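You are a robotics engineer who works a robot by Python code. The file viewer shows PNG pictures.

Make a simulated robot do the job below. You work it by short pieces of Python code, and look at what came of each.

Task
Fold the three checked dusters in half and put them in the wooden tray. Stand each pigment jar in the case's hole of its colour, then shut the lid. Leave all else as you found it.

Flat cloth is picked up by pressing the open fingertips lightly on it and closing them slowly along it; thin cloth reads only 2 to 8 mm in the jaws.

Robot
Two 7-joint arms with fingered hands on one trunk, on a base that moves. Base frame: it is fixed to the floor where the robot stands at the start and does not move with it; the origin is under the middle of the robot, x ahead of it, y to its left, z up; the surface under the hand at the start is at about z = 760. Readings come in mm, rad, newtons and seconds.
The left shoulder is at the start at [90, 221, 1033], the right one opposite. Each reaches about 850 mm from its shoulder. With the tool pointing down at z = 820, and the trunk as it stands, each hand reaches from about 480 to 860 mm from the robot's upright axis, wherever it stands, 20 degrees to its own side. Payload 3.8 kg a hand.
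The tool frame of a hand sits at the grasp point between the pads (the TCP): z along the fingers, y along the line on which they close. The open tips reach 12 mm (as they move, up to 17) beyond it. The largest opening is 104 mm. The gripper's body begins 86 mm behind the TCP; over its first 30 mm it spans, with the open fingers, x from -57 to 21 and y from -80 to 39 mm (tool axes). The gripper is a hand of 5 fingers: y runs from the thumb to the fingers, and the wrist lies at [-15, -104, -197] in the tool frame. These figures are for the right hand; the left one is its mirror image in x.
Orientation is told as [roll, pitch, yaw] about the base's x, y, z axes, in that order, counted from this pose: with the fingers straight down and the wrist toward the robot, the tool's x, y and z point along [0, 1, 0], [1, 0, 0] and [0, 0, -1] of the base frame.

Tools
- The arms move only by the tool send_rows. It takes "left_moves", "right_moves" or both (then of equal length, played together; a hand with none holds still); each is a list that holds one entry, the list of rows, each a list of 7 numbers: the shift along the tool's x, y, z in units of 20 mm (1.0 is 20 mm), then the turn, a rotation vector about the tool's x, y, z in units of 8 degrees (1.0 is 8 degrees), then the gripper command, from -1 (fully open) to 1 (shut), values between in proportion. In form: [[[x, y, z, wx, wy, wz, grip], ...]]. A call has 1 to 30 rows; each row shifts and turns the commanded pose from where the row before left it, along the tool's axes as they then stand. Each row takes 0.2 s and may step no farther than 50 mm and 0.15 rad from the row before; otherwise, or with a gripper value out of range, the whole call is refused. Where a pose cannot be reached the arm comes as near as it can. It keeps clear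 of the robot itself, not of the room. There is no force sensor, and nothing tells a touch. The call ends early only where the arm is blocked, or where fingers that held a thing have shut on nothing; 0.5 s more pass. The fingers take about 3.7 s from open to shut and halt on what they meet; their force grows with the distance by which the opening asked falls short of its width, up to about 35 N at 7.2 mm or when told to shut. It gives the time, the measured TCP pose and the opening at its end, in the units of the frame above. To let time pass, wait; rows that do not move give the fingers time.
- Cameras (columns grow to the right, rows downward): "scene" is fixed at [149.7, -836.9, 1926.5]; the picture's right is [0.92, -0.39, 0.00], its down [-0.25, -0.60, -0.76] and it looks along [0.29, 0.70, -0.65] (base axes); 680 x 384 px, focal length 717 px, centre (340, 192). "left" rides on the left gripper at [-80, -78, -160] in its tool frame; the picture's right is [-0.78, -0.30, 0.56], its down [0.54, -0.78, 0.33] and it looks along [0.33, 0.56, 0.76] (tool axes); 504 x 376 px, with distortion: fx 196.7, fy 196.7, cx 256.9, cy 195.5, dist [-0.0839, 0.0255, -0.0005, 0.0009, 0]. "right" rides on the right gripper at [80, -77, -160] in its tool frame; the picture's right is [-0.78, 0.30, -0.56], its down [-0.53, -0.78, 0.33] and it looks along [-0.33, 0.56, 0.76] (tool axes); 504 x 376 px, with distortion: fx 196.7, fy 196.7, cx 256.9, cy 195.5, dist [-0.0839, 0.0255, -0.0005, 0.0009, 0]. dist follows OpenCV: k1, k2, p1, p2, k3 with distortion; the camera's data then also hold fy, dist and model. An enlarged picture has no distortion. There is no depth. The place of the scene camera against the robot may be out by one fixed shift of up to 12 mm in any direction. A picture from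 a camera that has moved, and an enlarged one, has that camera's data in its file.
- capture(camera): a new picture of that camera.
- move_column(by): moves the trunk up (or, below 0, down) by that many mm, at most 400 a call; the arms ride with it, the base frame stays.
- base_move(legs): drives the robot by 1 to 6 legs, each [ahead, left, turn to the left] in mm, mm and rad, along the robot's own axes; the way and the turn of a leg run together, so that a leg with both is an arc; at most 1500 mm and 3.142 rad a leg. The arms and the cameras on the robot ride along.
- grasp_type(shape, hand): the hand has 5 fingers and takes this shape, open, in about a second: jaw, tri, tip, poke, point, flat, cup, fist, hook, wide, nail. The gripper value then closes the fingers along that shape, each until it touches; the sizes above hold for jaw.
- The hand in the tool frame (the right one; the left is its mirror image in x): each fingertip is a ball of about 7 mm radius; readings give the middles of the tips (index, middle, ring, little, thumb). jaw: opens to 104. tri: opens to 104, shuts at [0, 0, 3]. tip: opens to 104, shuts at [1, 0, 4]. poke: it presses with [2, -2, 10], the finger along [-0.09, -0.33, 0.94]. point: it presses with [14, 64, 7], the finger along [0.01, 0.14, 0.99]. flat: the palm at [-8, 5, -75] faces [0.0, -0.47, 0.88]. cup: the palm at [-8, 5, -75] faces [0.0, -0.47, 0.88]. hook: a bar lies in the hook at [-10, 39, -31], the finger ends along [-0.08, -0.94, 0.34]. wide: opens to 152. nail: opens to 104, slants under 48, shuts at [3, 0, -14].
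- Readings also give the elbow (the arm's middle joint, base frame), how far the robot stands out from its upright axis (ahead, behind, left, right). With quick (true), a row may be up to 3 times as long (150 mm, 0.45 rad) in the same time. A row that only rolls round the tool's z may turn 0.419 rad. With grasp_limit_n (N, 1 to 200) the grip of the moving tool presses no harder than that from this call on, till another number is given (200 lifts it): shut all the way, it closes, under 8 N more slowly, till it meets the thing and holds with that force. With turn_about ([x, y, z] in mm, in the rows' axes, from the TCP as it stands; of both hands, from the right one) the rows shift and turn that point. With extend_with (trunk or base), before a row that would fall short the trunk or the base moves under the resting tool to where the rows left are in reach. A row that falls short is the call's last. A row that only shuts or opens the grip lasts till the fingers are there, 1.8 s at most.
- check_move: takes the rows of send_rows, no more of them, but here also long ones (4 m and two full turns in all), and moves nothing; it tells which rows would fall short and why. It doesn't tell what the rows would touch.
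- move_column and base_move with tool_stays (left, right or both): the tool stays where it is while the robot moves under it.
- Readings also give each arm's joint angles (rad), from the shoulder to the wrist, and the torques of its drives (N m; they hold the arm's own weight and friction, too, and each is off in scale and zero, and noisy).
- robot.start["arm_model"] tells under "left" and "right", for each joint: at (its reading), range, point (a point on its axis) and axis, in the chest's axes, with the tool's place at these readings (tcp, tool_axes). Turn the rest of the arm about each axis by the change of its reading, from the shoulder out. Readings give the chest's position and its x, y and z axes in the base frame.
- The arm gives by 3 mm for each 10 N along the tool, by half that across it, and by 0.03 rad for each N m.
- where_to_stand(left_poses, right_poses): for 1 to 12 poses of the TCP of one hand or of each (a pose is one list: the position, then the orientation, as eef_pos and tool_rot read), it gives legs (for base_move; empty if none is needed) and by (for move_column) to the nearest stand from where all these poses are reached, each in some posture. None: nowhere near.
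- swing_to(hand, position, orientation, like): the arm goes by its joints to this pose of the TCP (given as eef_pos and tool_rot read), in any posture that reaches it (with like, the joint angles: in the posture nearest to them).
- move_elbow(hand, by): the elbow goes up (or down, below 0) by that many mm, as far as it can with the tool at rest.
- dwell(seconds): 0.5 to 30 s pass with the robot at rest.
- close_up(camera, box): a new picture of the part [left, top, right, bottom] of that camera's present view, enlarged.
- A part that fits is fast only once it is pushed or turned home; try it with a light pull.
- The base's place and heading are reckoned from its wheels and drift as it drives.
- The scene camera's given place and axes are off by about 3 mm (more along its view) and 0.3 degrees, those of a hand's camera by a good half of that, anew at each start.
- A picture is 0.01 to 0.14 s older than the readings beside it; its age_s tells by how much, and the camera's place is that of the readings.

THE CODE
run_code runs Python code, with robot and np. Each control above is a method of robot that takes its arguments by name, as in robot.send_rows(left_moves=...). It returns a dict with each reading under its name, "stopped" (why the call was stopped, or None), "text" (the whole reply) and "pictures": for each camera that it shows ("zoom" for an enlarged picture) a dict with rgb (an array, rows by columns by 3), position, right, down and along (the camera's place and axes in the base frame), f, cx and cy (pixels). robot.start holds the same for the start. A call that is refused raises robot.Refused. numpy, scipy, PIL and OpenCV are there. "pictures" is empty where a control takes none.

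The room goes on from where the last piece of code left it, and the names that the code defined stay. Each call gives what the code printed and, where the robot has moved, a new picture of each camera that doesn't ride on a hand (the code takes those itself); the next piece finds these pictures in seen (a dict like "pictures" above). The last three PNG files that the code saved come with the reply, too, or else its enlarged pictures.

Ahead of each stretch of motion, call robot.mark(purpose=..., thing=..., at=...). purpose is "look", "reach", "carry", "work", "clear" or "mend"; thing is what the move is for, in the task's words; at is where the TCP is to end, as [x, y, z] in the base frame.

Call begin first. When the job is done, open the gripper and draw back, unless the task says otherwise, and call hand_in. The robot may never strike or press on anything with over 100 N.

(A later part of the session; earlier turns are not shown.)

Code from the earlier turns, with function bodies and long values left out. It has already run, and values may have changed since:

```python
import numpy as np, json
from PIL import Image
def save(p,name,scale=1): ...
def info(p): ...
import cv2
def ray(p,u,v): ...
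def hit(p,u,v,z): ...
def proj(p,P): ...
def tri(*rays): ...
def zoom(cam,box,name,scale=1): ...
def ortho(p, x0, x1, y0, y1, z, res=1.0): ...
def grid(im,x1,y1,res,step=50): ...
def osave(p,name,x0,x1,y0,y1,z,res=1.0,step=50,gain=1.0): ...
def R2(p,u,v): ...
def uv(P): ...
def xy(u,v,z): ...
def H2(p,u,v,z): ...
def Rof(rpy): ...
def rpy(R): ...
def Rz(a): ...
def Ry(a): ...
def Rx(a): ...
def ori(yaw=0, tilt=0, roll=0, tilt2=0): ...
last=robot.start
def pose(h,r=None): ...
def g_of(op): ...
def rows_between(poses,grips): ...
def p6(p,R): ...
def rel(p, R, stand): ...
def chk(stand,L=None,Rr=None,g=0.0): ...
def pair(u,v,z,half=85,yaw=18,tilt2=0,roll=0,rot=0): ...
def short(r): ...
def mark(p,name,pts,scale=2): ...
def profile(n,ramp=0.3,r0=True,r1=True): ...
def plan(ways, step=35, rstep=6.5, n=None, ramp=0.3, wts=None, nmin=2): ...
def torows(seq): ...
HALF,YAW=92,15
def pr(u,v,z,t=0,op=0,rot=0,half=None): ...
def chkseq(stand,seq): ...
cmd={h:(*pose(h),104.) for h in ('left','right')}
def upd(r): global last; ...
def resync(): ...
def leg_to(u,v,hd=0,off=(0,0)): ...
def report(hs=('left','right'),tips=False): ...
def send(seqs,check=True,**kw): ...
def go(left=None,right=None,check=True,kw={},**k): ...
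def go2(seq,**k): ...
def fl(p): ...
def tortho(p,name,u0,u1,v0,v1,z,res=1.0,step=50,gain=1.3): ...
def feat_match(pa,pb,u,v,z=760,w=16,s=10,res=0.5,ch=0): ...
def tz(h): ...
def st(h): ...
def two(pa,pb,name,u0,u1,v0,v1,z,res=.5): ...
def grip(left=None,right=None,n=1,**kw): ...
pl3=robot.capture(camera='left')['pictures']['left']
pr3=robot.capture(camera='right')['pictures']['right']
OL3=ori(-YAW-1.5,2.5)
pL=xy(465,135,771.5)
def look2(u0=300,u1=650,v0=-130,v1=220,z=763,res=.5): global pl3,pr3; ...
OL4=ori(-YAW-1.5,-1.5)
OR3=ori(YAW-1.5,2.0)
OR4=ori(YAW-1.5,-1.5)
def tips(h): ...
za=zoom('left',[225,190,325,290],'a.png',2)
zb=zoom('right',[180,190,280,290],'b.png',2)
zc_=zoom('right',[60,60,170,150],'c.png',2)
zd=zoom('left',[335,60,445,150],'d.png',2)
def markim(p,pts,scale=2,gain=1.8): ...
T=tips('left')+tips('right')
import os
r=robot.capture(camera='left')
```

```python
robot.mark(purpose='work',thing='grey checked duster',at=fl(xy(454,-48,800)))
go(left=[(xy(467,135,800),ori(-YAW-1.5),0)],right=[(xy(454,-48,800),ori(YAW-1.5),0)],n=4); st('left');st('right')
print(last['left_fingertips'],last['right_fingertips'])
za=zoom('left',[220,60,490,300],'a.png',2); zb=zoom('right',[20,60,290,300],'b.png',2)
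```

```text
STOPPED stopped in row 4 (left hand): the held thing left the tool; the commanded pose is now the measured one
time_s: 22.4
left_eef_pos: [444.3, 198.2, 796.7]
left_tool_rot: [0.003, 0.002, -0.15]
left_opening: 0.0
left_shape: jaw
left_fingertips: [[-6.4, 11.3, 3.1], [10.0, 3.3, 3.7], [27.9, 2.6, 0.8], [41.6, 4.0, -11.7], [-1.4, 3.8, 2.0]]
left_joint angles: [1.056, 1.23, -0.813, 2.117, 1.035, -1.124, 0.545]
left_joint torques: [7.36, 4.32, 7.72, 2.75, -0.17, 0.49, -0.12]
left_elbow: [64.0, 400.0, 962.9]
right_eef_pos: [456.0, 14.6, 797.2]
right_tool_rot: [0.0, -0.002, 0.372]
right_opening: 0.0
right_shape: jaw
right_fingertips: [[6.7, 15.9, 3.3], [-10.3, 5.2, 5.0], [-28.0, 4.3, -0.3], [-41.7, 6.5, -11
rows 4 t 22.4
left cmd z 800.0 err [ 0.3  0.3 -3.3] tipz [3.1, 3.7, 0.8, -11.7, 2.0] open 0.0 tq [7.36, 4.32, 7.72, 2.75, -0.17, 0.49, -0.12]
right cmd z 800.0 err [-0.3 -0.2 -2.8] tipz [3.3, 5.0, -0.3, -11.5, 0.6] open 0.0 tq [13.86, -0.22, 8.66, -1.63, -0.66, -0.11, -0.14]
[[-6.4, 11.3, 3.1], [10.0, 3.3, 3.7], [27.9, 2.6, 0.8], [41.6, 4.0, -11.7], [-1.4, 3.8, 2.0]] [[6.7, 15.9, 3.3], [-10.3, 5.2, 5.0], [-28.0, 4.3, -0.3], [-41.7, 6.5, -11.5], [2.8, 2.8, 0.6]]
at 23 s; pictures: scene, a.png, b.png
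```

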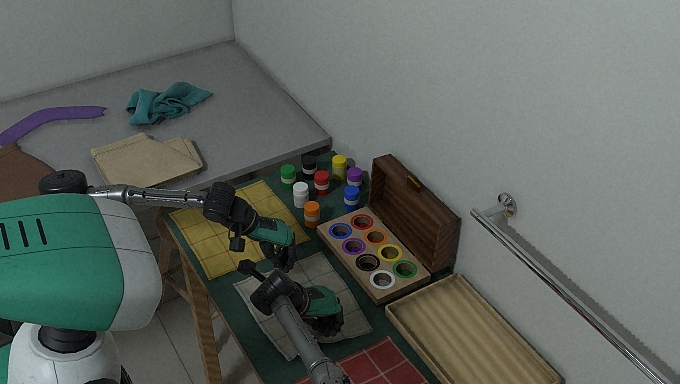

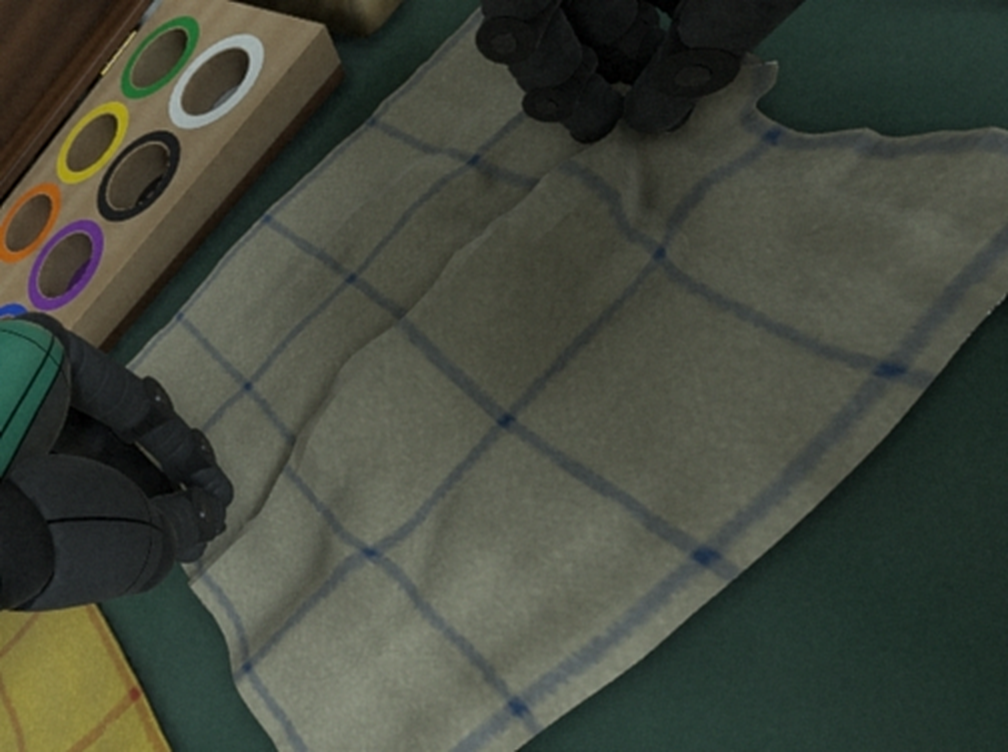

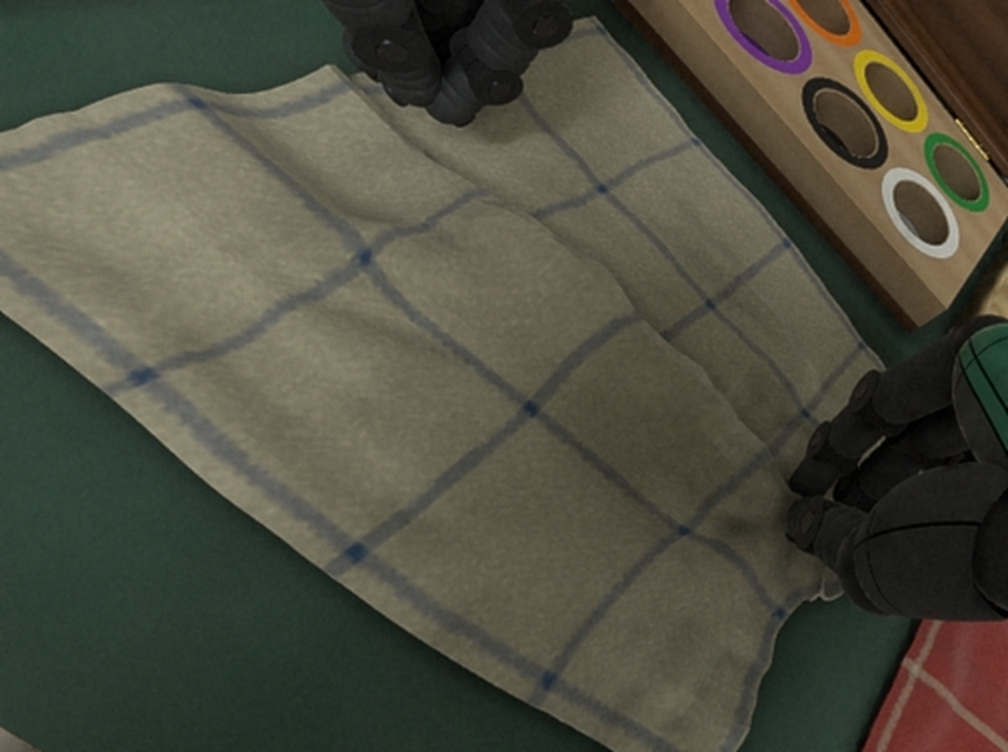

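```python
resync()
robot.mark(purpose='mend',thing='grey checked duster',at=fl(xy(432,-45,795)))
OLt=ori(-YAW,3); ORt=ori(YAW,3)
send({'left':[cmd['left']]+[(xy(467-3*i,135-0.5*i,797),ori(-YAW,.25*i),min(58,5.5*i)) for i in range(1,13)],
      'right':[cmd['right']]+[(xy(454-2*i,-48+.3*i,z),ori(YAW,.25*i),min(58,5.5*i)) for i,z in zip(range(1,13),[793,788,784,784,785,787,790,793,795,797,797,797])]})
report(tips=True); look2()
```

```text
left uv [431.1 128.7 797.1] err [ 0.1 -0.3  0.1] rot err deg [-0.1 -0.   0. ] open 55.9 q [0.97, 1.38, -0.8, 2.3, 0.96, -1.03, 0.71]
   tips [[-5.7, 36.4, 3.8], [11.3, 36.0, 4.2], [27.7, 36.9, -0.3], [43.4, 37.8, -11.9], [0.5, -36.6, 2.5]] 
   tq [6.07, 5.3, 7.52, 2.4, -0.26, 0.52, -0.08]
right uv [429.8 -44.7 797.1] err [-0.2 -0.3  0.1] rot err deg [ 0.  -0.1  0.1] open 56.6 q [1.86, 0.42, -1.7, 2.0, -2.33, 1.33, -1.68]
   tips [[5.9, 36.3, 4.2], [-11.5, 36.1, 4.5], [-28.2, 35.4, 0.1], [-42.5, 38.1, -12.6], [-0.7, -37.4, 2.9]] 
   tq [13.08, 0.45, 8.53, -1.85, -0.71, -0.2, -0.14]
at 25 s; pictures: scene, o.png
```

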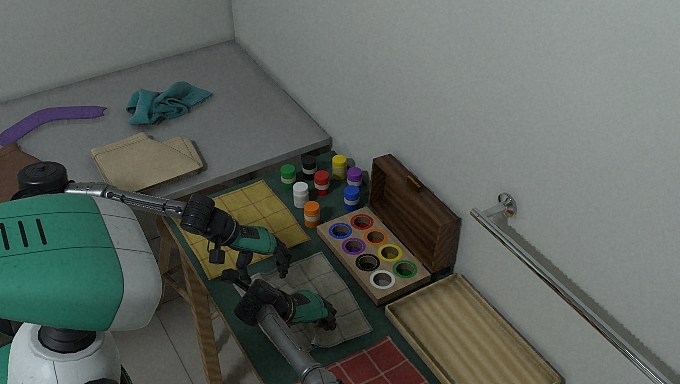

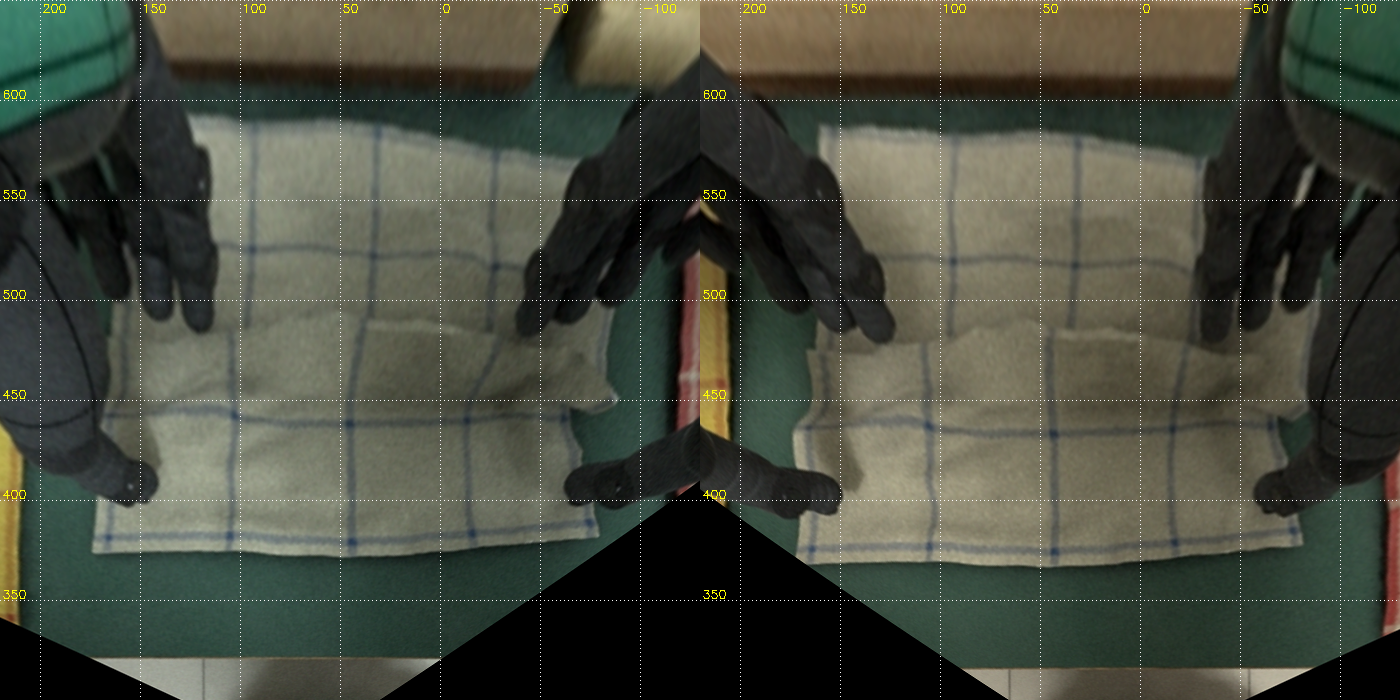

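```python
robot.mark(purpose='mend',thing='grey checked duster',at=fl(xy(373,-45,773)))
L=[(xy(426,131,788),OLt,60),(xy(424,132,778),OLt,62),(xy(424,132,772.8),OLt,62),(xy(424,132,772.8),OLt,62)]
Rr=[(xy(429,-45,788),ORt,60),(xy(428,-45,778),ORt,62),(xy(428,-45,773.2),ORt,62),(xy(428,-45,773.2),ORt,62)]
for f in profile(7)[1:]:
    L.append((xy(424-37*f,132,772.8),OLt,62)); Rr.append((xy(428-55*f,-45,773.2),ORt,62))
send({'left':[cmd['left']]+L,'right':[cmd['right']]+Rr}); st('left');st('right'); report(tips=True); look2()
```

```text
left cmd z 772.8 err [ 1.9 -0.5  2. ] tipz [3.8, 3.6, 0.1, -12.4, 3.5] open 62.9 tq [2.63, 6.82, 3.7, 3.08, 0.3, -0.38, -0.1]
right cmd z 773.2 err [ 2.  -0.7  2.5] tipz [3.8, 4.5, -0.2, -12.0, 2.9] open 62.5 tq [8.73, -0.81, 5.28, 0.27, 0.44, -0.23, -0.17]
left uv [388.9 131.5 774.8] err [ 1.9 -0.5  2. ] rot err deg [0.  0.2 0.2] open 62.9 q [0.86, 1.54, -0.82, 2.43, 0.86, -0.9, 0.84]
   tips [[-6.5, 37.8, 3.8], [11.5, 38.2, 3.6], [27.0, 39.1, 0.1], [43.1, 40.6, -12.4], [0.2, -39.3, 3.5]] 
   tq [2.63, 6.82, 3.7, 3.08, 0.3, -0.38, -0.1]
right uv [375.  -45.7 775.7] err [ 2.  -0.7  2.5] rot err deg [ 0.  -0.   0.2] open 62.5 q [1.82, 0.41, -1.75, 2.16, -2.41, 1.42, -1.53]
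   tips [[5.8, 38.0, 3.8], [-10.7, 37.1, 4.5], [-28.0, 38.8, -0.2], [-43.1, 40.2, -12.0], [-0.1, -38.8, 2.9]] 
   tq [8.73, -0.81, 5.28, 0.27, 0.44, -0.23, -0.17]
at 28 s; pictures: scene, o.png
```

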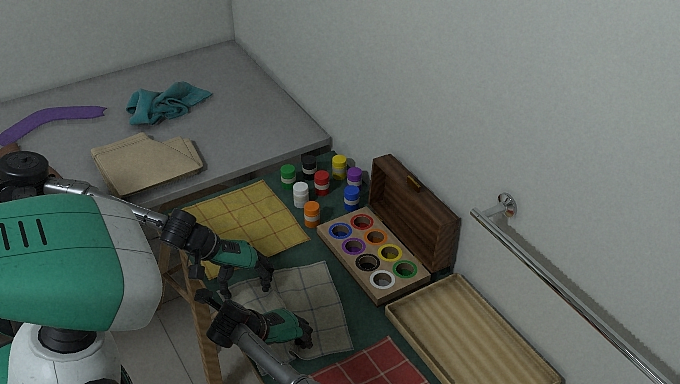

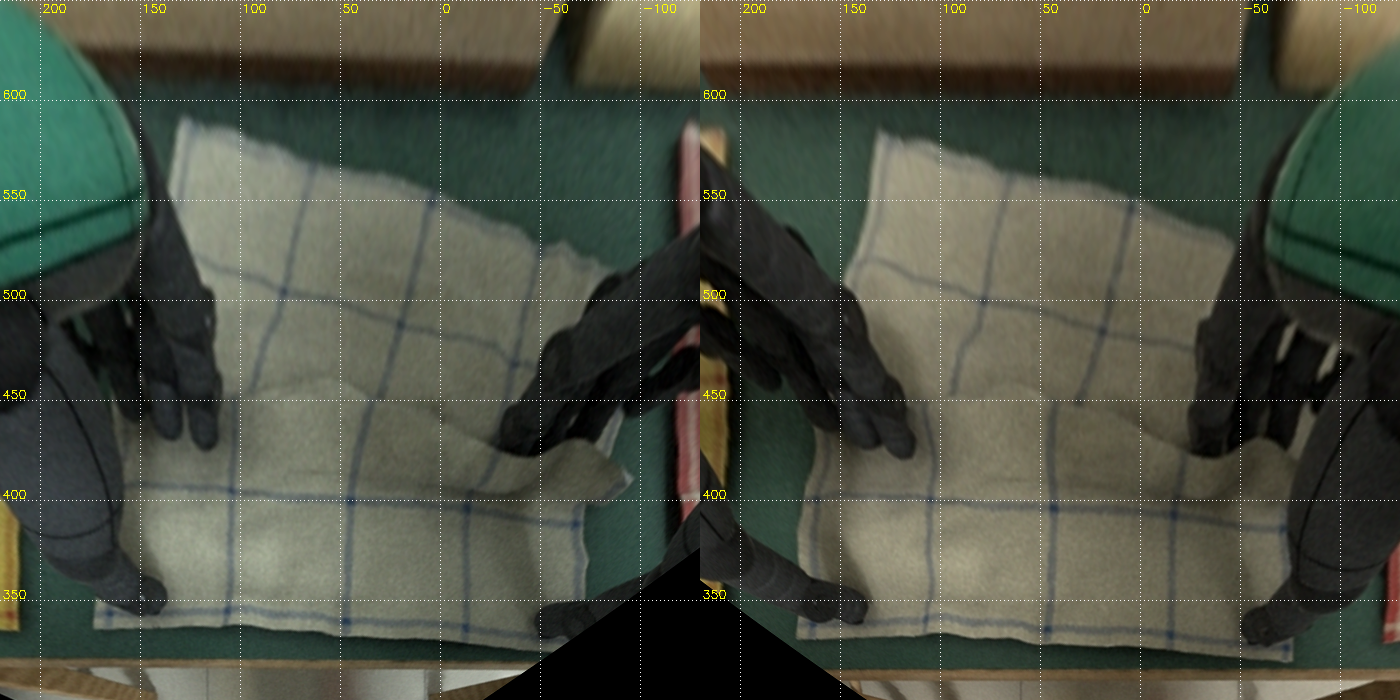

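```python
robot.mark(purpose='mend',thing='grey checked duster',at=fl(xy(561,-50,775)))
O8=ori(YAW,8)
go(right=[(xy(385,-47,800),ORt,58),(xy(450,-55,812),ori(YAW,6),42),(xy(507,-62,795),O8,30),(xy(509,-62,780),O8,30)],step=22)
Rr=[(xy(509,-62,774.7),O8,30)]*2+[(xy(509+53*f,-62+13*f,774.7),O8,30) for f in profile(7)[1:]]
send({'right':[cmd['right']]+Rr}); st('left');st('right'); look2()
```

```text
rows 10 t 30.9
left cmd z 772.8 err [ 0.4 -0.8  2.1] tipz [3.8, 3.6, 0.0, -13.2, 3.0] open 62.5 tq [2.85, 6.85, 4.5, 2.74, 0.13, -0.11, -0.14]
right cmd z 774.7 err [-1.  -1.2  1.8] tipz [4.1, 3.0, 0.5, -12.2, 1.8] open 27.8 tq [14.44, 0.49, 8.09, -1.71, -0.94, -0.73, -0.06]
at 33 s; pictures: scene, o.png
```

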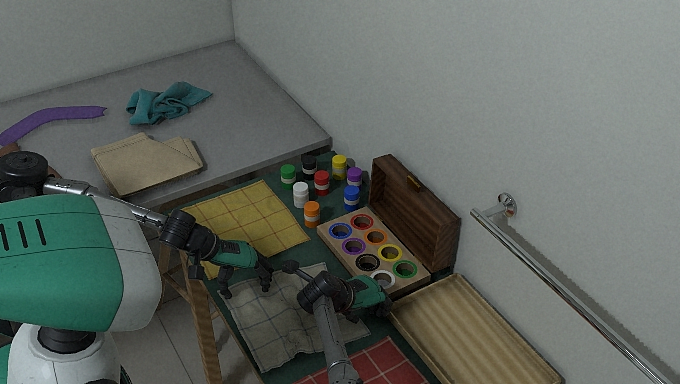

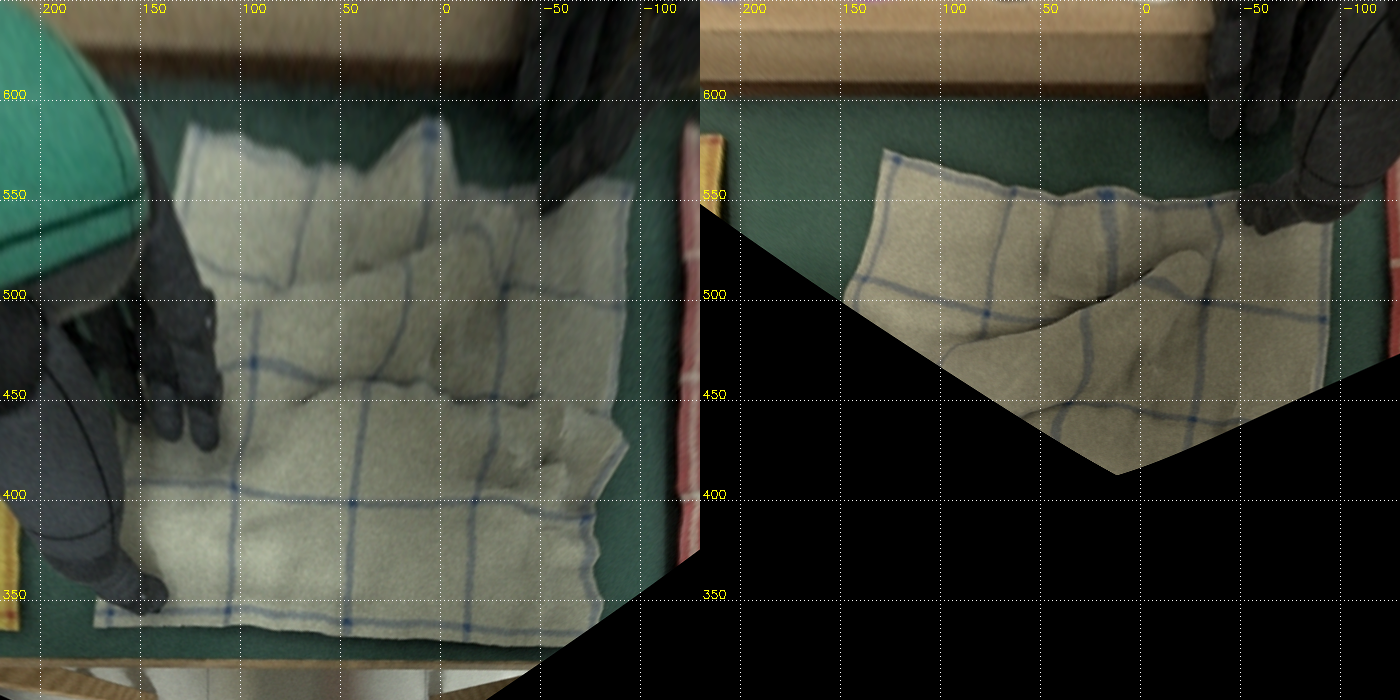

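```python
za=zoom('left',[220,40,440,260],'a.png',2); zb=zoom('scene',[215,255,385,380],'b.png',2)
```

```text
at 33 s; pictures: a.png, b.png
```

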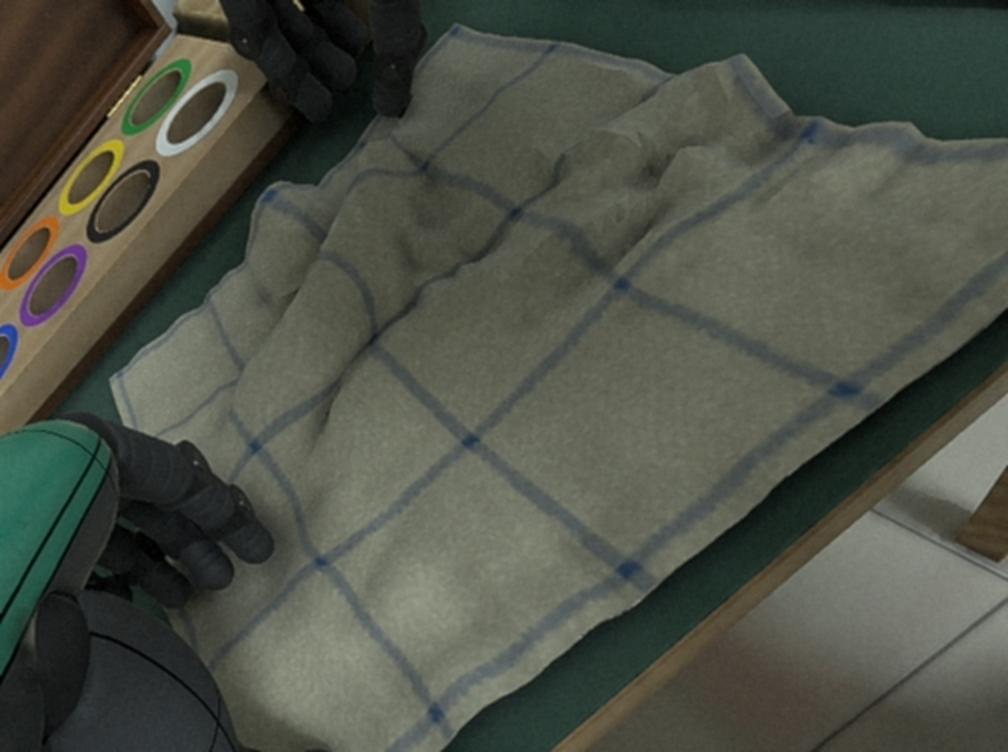

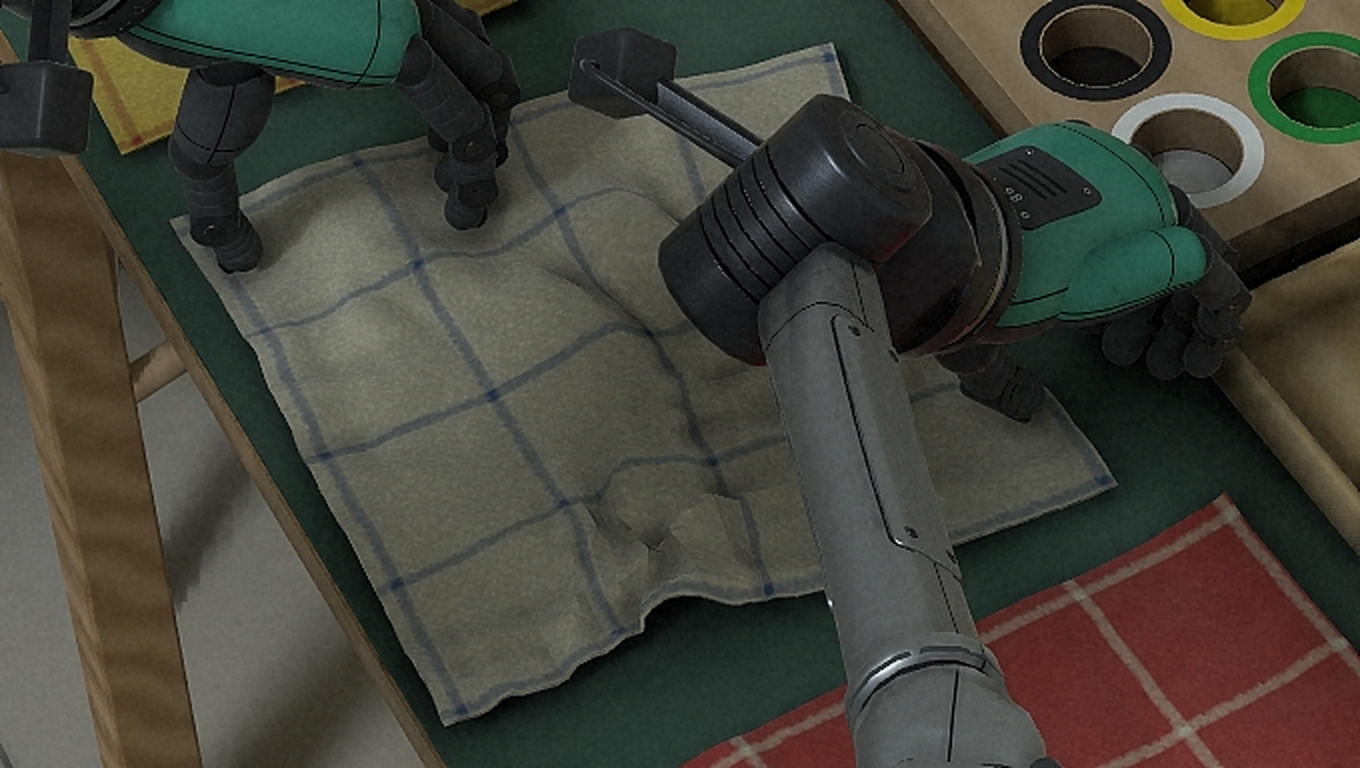

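```python
robot.mark(purpose='mend',thing='grey checked duster',at=fl(xy(546,-50,775)))
Rr=[(xy(560,-50,785),O8,31),(xy(548,-51,793),O8,32),(xy(532,-52,793),O8,33),(xy(524,-53,785),O8,34),(xy(523,-53,775),O8,34),(xy(523,-53,775),O8,34)]+[(xy(523+24*f,-53,775),O8,34) for f in profile(4)[1:]]
send({'right':[cmd['right']]+Rr}); st('right')
robot.mark(purpose='reach',thing='grey checked duster',at=fl(xy(475,-48,774)))
OLp=ori(-YAW,2); ORp=ori(YAW,2)
go(left=[(xy(392,132,795),OLt,62),(xy(440,131,808),OLp,60),(xy(482,130,798),OLp,56)],right=[(xy(544,-53,795),O8,38),(xy(510,-53,805),ori(YAW,5),48),(xy(476,-52,798),ORp,56)],step=18)
report(tips=True); look2()
za=zoom('left',[220,60,490,300],'a.png',2); zb=zoom('right',[20,60,290,300],'b.png',2)
```

```text
right cmd z 775.0 err [-1.7  0.3  2.2] tipz [4.0, 4.3, -0.6, -12.6, 2.7] open 33.7 tq [13.55, 0.98, 6.85, -2.93, -1.06, -0.22, -0.07]
rows 9 t 38.2
left uv [482.2 129.5 797.6] err [ 0.2 -0.5 -0.4] rot err deg [-0. -0.  0.] open 55.9 q [1.03, 1.18, -0.78, 2.09, 0.97, -1.13, 0.57]
   tips [[-5.5, 35.5, 3.2], [11.0, 34.1, 4.2], [29.2, 35.3, 0.2], [42.2, 37.9, -11.9], [0.5, -35.1, 3.4]] 
   tq [7.05, 5.01, 7.81, 3.17, -0.33, 0.7, -0.03]
right uv [476.1 -52.3 798.2] err [ 0.1 -0.3  0.2] rot err deg [-0.  -0.1 -0. ] open 54.4 q [1.86, 0.42, -1.69, 1.85, -2.27, 1.24, -1.81]
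   tips [[5.7, 34.1, 3.5], [-11.1, 35.1, 4.4], [-27.4, 35.4, 0.3], [-42.7, 37.3, -13.0], [0.6, -35.3, 3.1]] 
   tq [13.84, 0.3, 8.91, -1.67, -0.68, -0.3, -0.16]
at 38 s; pictures: scene, o.png, a.png, b.png
```

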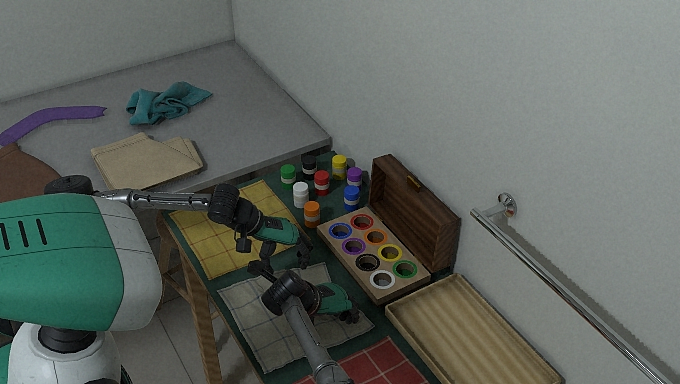

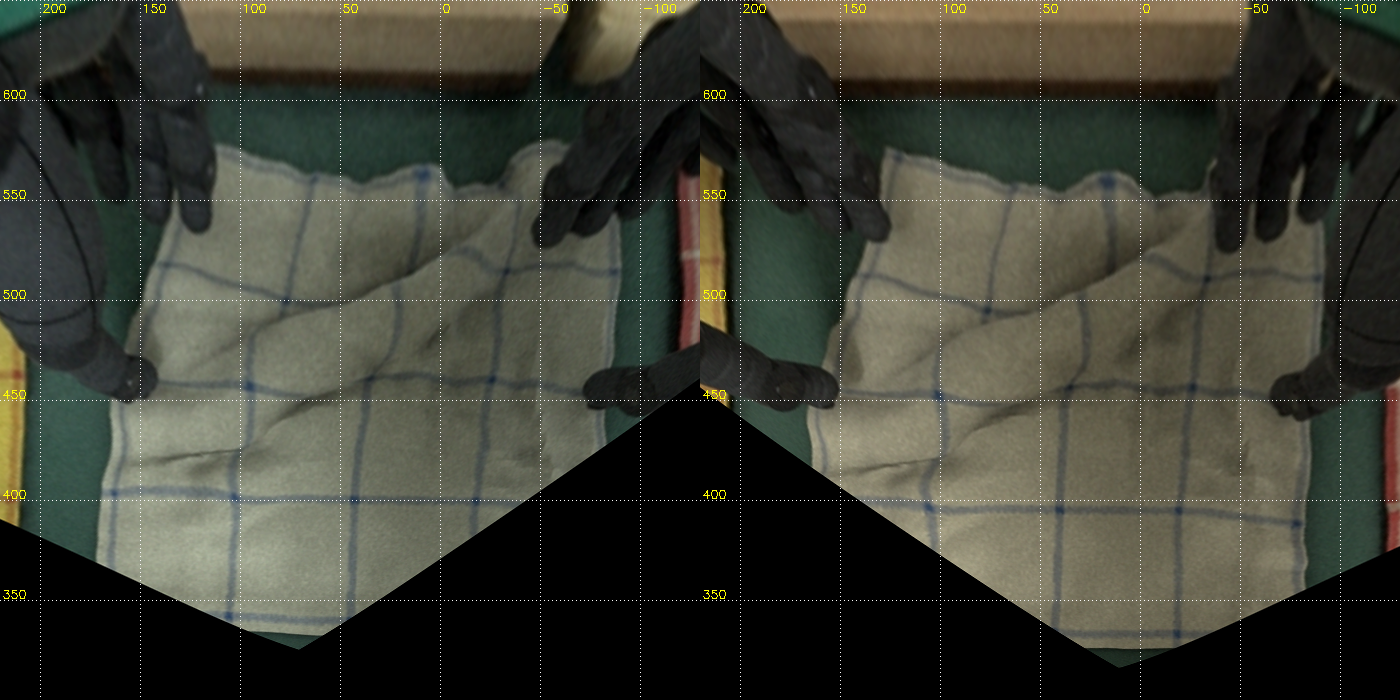

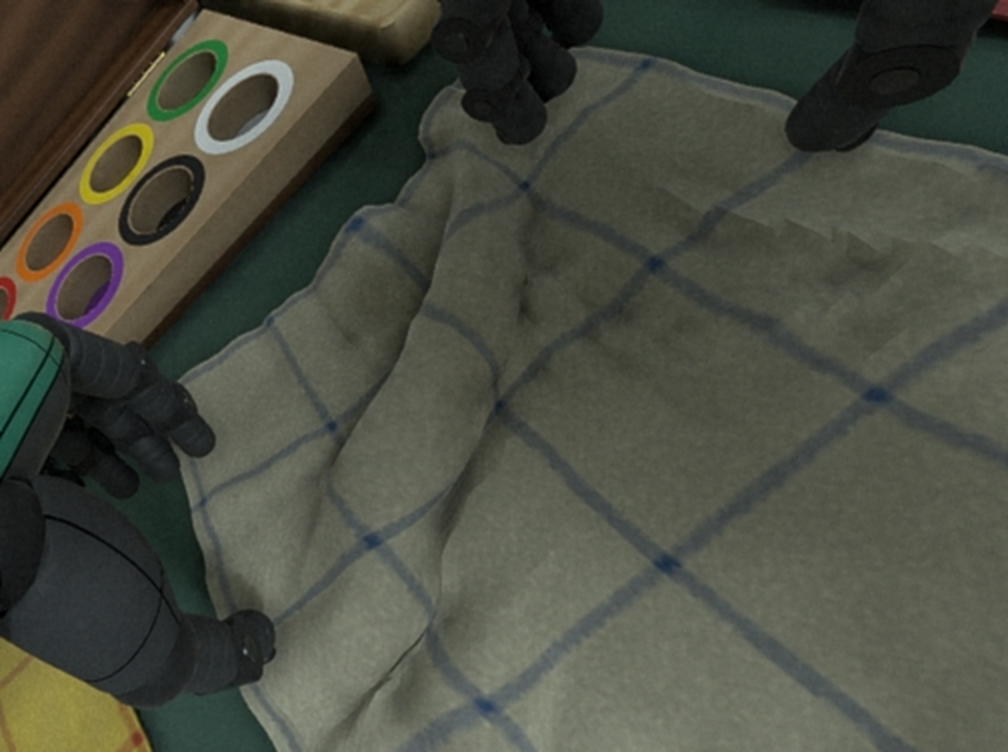

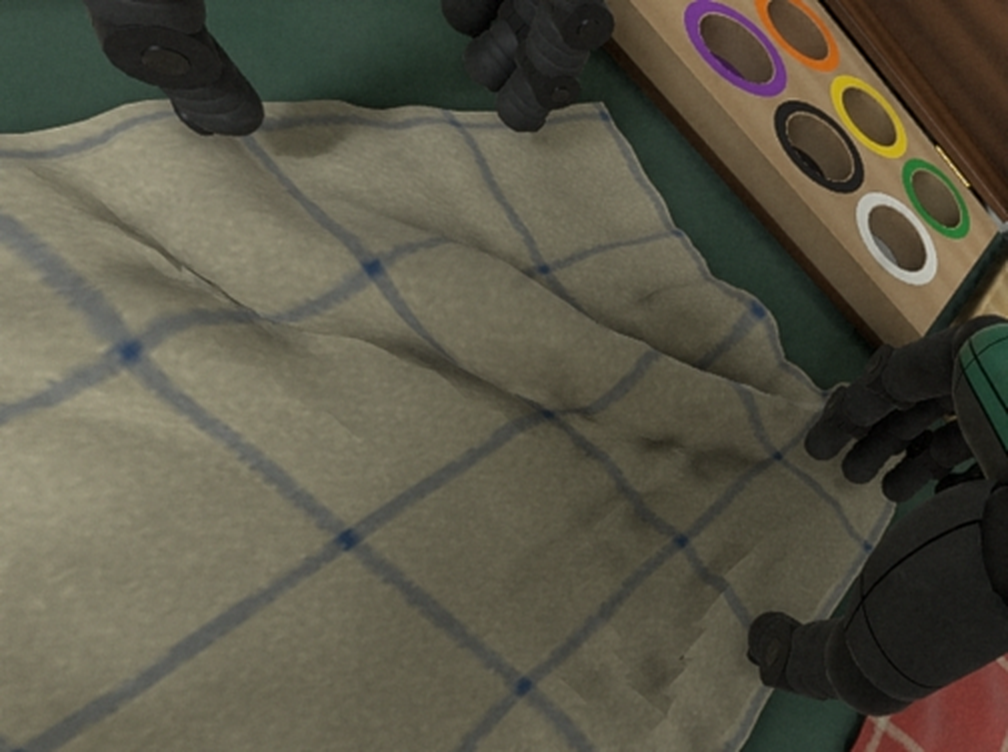

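```python
robot.mark(purpose='work',thing='grey checked duster',at=fl(xy(468,-53,773.6)))
OLt=ori(-YAW,3); ORt=ori(YAW,3)
go(left=[(xy(474,128,782),OLt,57),(xy(474,128,772.8),OLt,57)],right=[(xy(468,-53,782),ORt,57),(xy(468,-53,773.6),ORt,57)],n=4); st('left');st('right')
grip(0,0,grasp_limit_n=15); st('left');st('right')
print(last['left_fingertips'],last['right_fingertips'])
look2()
za=zoom('left',[220,60,490,300],'a.png',2); zb=zoom('right',[20,60,290,300],'b.png',2)
```

```text
rows 4 t 39.5
left cmd z 772.8 err [-0.5 -0.6  2.2] tipz [3.2, 4.2, 0.2, -11.9, 3.4] open 56.2 tq [5.65, 4.77, 5.85, 2.34, -0.13, 0.14, -0.12]
right cmd z 773.6 err [-0.5  0.2  1.7] tipz [3.5, 4.4, -0.2, -11.9, 3.0] open 55.5 tq [12.69, 0.36, 7.55, -1.27, -0.42, -0.09, -0.07]
t 43.0
left cmd z 772.8 err [-0.6 -0.2  0.1] tipz [2.1, 1.5, 0.5, -11.5, 0.9] open 0.0 tq [6.77, 5.36, 7.81, 3.23, -0.28, 0.64, -0.09]
right cmd z 773.6 err [-0.5  0.   1.9] tipz [2.8, 2.2, 0.5, -12.2, 3.0] open 0.0 tq [12.45, 0.68, 7.21, -1.52, -0.68, -0.01, -0.12]
[[-2.7, -2.7, 2.1], [10.5, -3.8, 1.5], [28.2, -1.5, 0.5], [43.1, 1.9, -11.5], [1.4, -12.0, 0.9]] [[1.8, 0.2, 2.8], [-10.0, -2.7, 2.2], [-28.5, -0.6, 0.5], [-42.2, 2.3, -12.2], [-1.2, -15.8, 3.0]]
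at 43 s; pictures: scene, o.png, a.png, b.png
```

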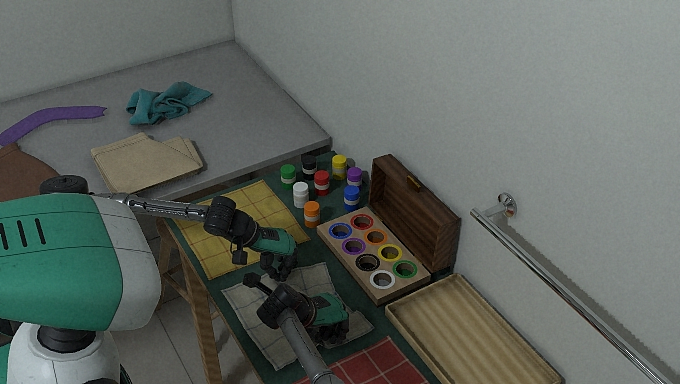

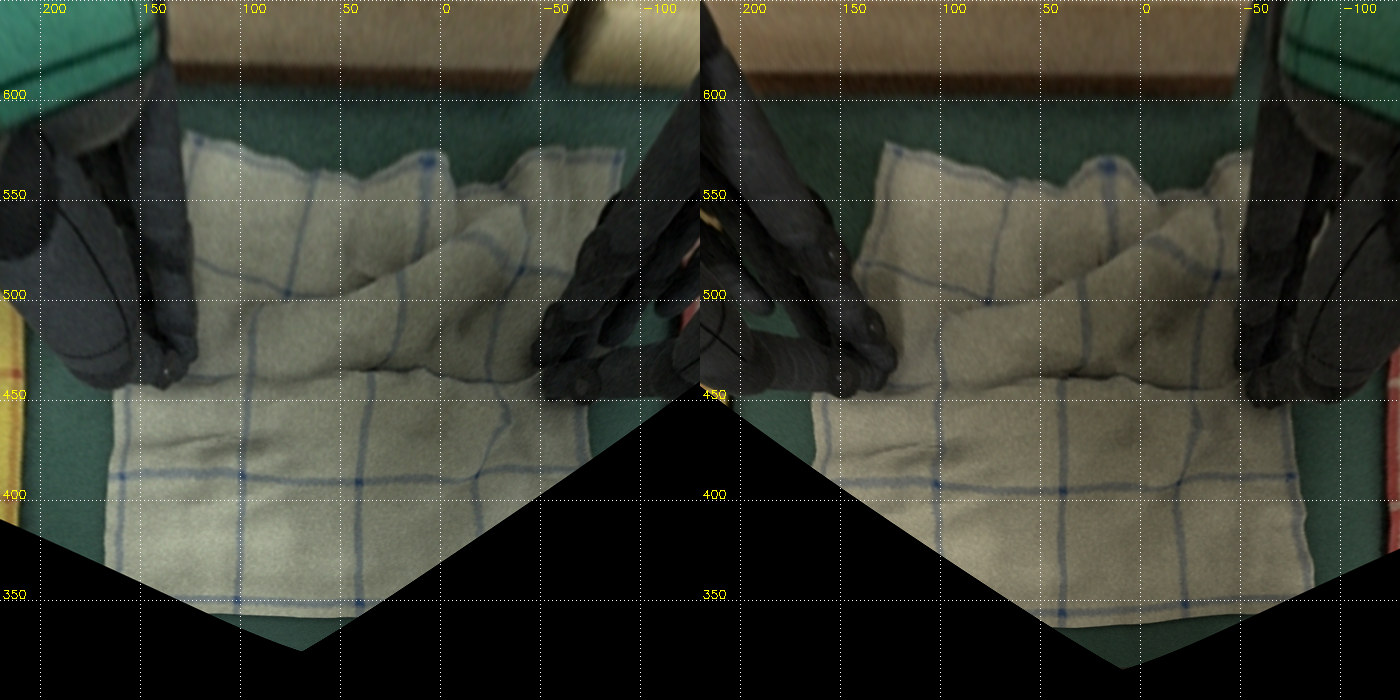

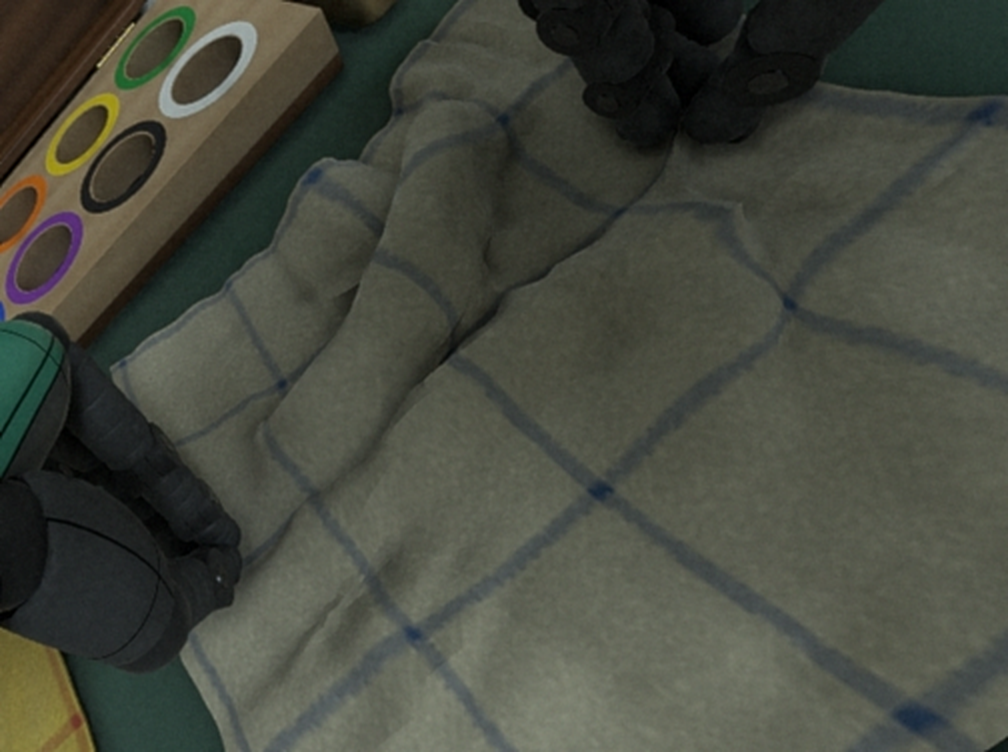

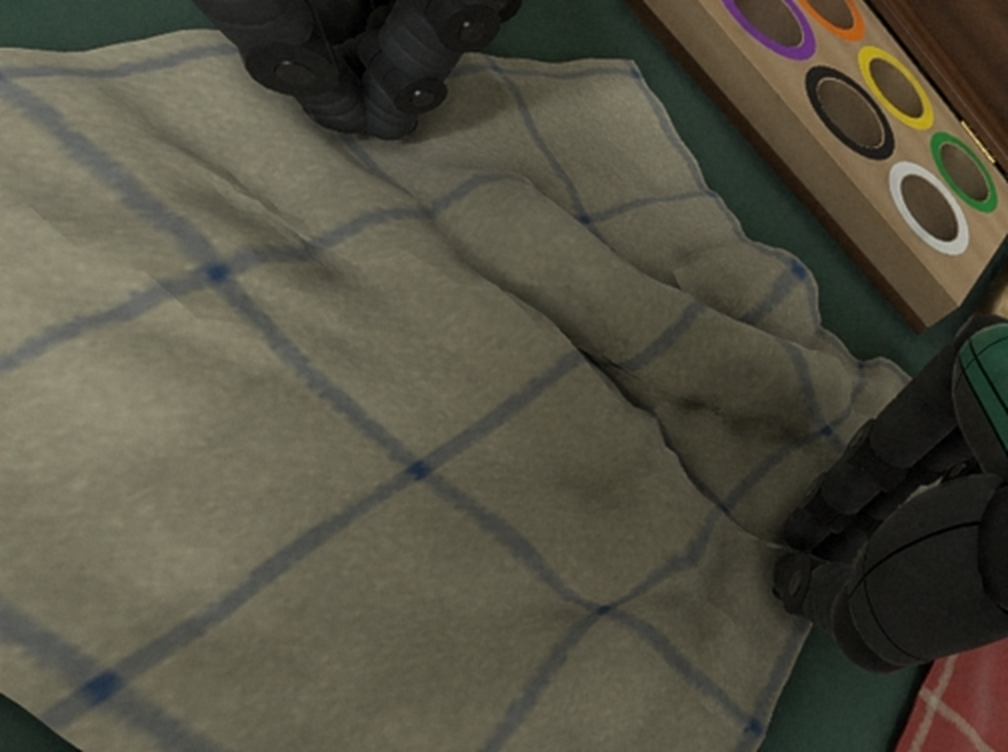

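```python
robot.mark(purpose='mend',thing='grey checked duster',at=fl(xy(473,-53,774.3)))
OL5=ori(-YAW,5); OR5=ori(YAW,5)
zs=[779,784,786,786,786,786,785,783,779]; fs=profile(9)[1:]
L=[(xy(474-23*f,128,z),ori(-YAW,3+2*f),min(46,5.6*(i+1))) for i,(f,z) in enumerate(zip(fs,zs))]
Rr=[(xy(468-19*f,-53,z+.9),ori(YAW,3+2*f),min(46,5.6*(i+1))) for i,(f,z) in enumerate(zip(fs,zs))]
L+=[(xy(451,128,773.3),OL5,47)]*2; Rr+=[(xy(449,-53,774.2),OR5,47)]*2
for f in profile(5)[1:]:
    L.append((xy(451+32*f,128,773.3),OL5,47)); Rr.append((xy(449+25*f,-53,774.2),OR5,47))
send({'left':[cmd['left']]+L,'right':[cmd['right']]+Rr}); st('left');st('right')
print(last['left_fingertips'],last['right_fingertips'])
look2()
za=zoom('left',[220,60,490,300],'a.png',2); zb=zoom('right',[20,60,290,300],'b.png',2)
```

```text
left cmd z 773.3 err [-1.2  0.1  2.1] tipz [4.3, 4.1, 1.8, -12.8, 2.9] open 47.7 tq [5.79, 4.73, 6.41, 2.2, -0.61, 0.81, -0.1]
right cmd z 774.2 err [-2.3  0.8  3.1] tipz [4.2, 3.9, 0.1, -12.3, 2.9] open 47.7 tq [13.01, 1.49, 7.03, -2.49, -0.99, 0.06, -0.18]
[[-6.5, 31.2, 4.3], [10.2, 30.3, 4.1], [28.9, 30.2, 1.8], [44.0, 31.8, -12.8], [0.0, -31.2, 2.9]] [[6.2, 31.0, 4.2], [-11.2, 30.7, 3.9], [-27.6, 30.5, 0.1], [-43.5, 33.2, -12.3], [0.0, -32.9, 2.9]]
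at 47 s; pictures: scene, o.png, a.png, b.png
```

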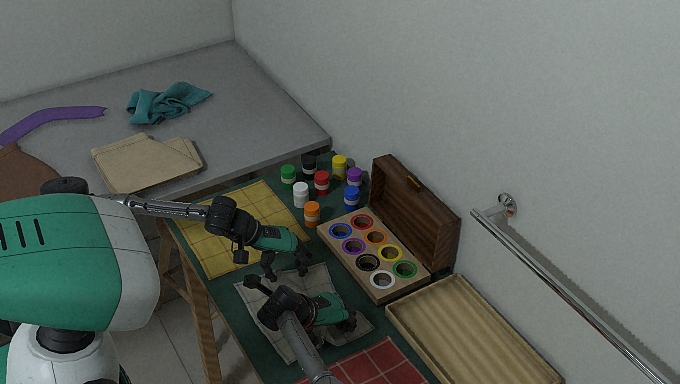

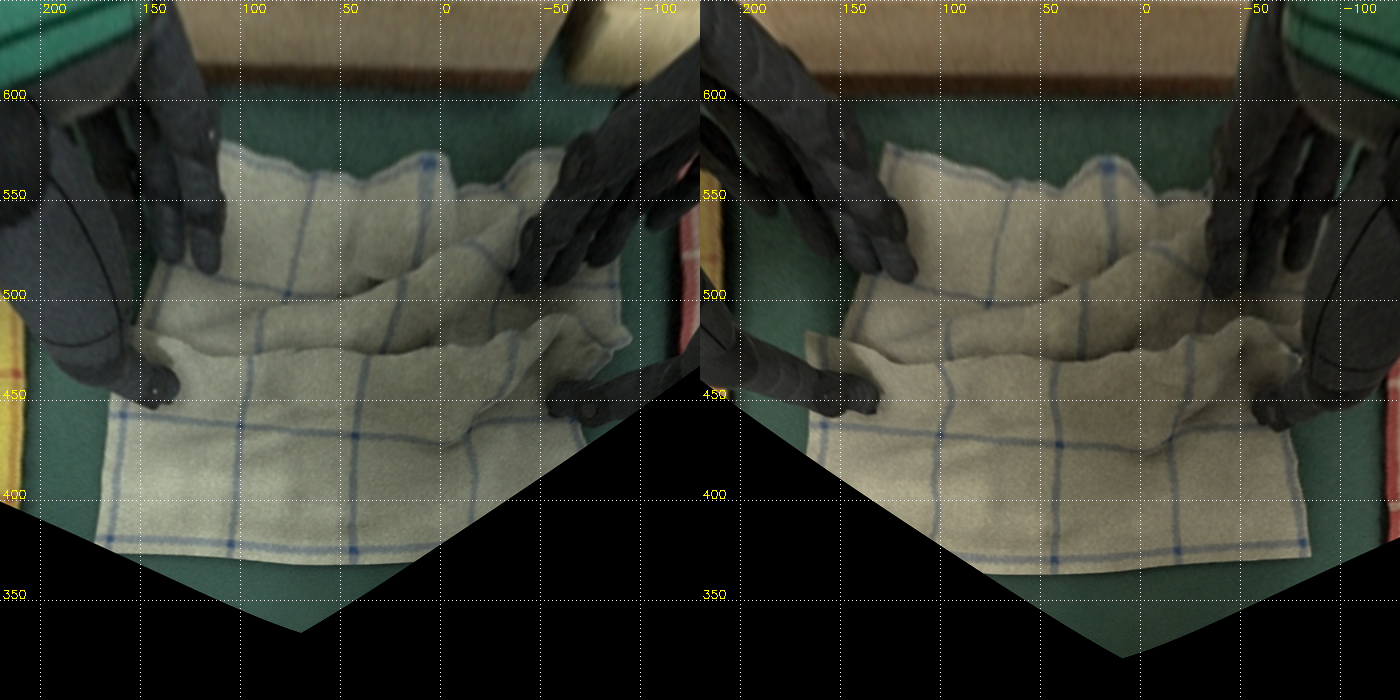

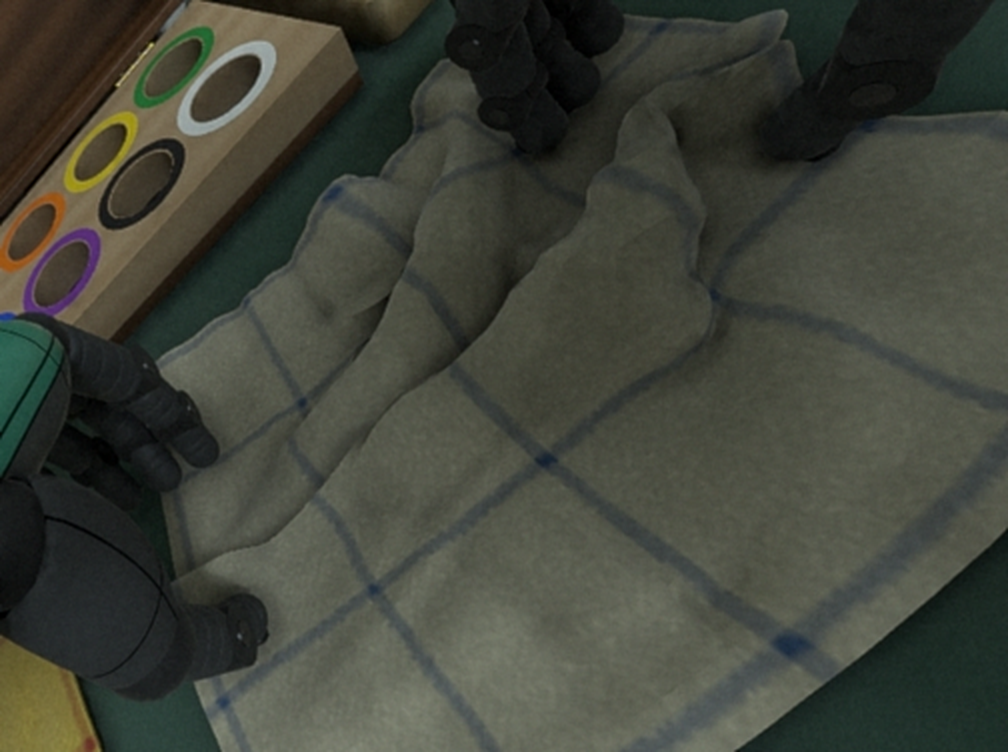

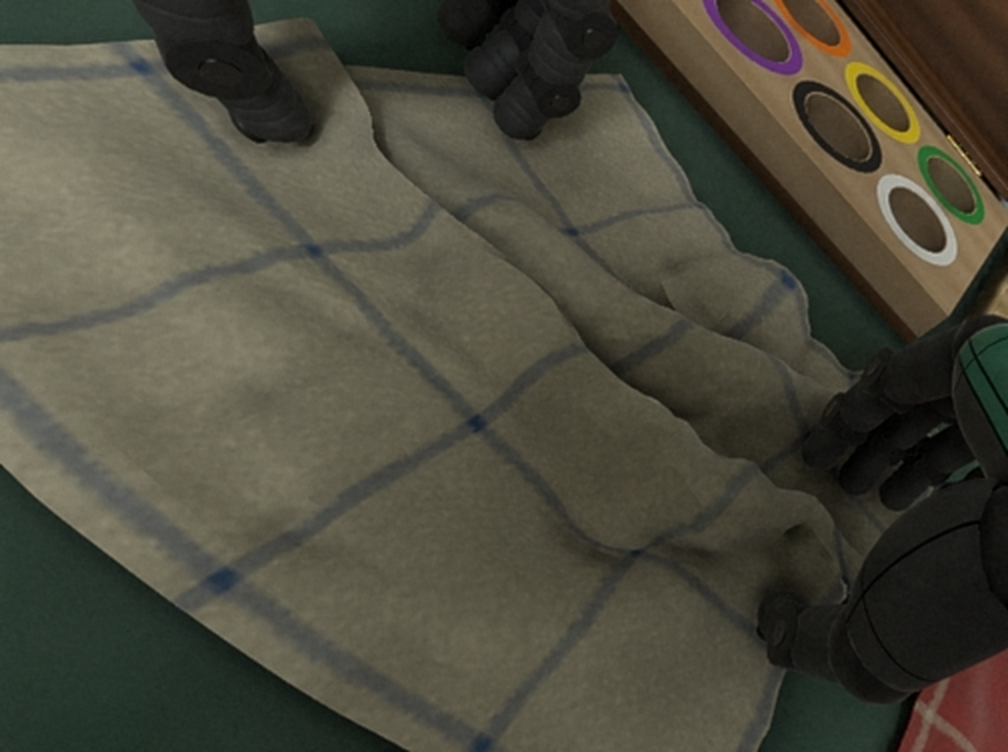

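```python
robot.mark(purpose='mend',thing='grey checked duster',at=fl(xy(459,128,785)))
OR0=ori(YAW,0.5)
L=[(xy(483-38*f,128,773.3),OL5,48) for f in profile(5)[1:]]+[(xy(445,128,779),OL5,48),(xy(448,128,786),OL5,44),(xy(453,128,788),OL5,38),(xy(457,128,788),OL5,33),(xy(459,128,786),OL5,31),(xy(459,128,784),OL5,31)]
Rr=[(xy(473,-53,776.5),ori(YAW,3),47),(xy(473,-53,775.6),OR0,47)]+[(xy(473,-53,775.2),OR0,0)]*9
send({'left':[cmd['left']]+L,'right':[cmd['right']]+Rr}); st('left');st('right')
print(last['left_fingertips'],last['right_fingertips'])
look2()
za=zoom('left',[220,60,490,300],'a.png',2); zb=zoom('right',[20,60,290,300],'b.png',2)
```

```text
left cmd z 784.0 err [ 0.4 -0.1 -0.2] tipz [3.9, 4.0, 1.1, -12.5, 3.5] open 28.9 tq [6.21, 5.64, 7.72, 3.05, -0.35, 0.64, -0.05]
right cmd z 775.2 err [-0.1  0.1  1.2] tipz [4.9, 6.4, -0.5, -12.6, 5.2] open 0.0 tq [13.27, 0.33, 8.2, -1.54, -0.68, -0.18, -0.11]
[[-6.6, 21.6, 3.9], [11.5, 21.7, 4.0], [27.1, 22.6, 1.1], [43.1, 24.8, -12.5], [0.3, -22.0, 3.5]] [[7.4, 4.6, 4.9], [-11.1, 3.0, 6.4], [-27.8, 0.0, -0.5], [-42.7, 1.2, -12.6], [1.1, -10.7, 5.2]]
at 50 s; pictures: scene, o.png, a.png, b.png
```

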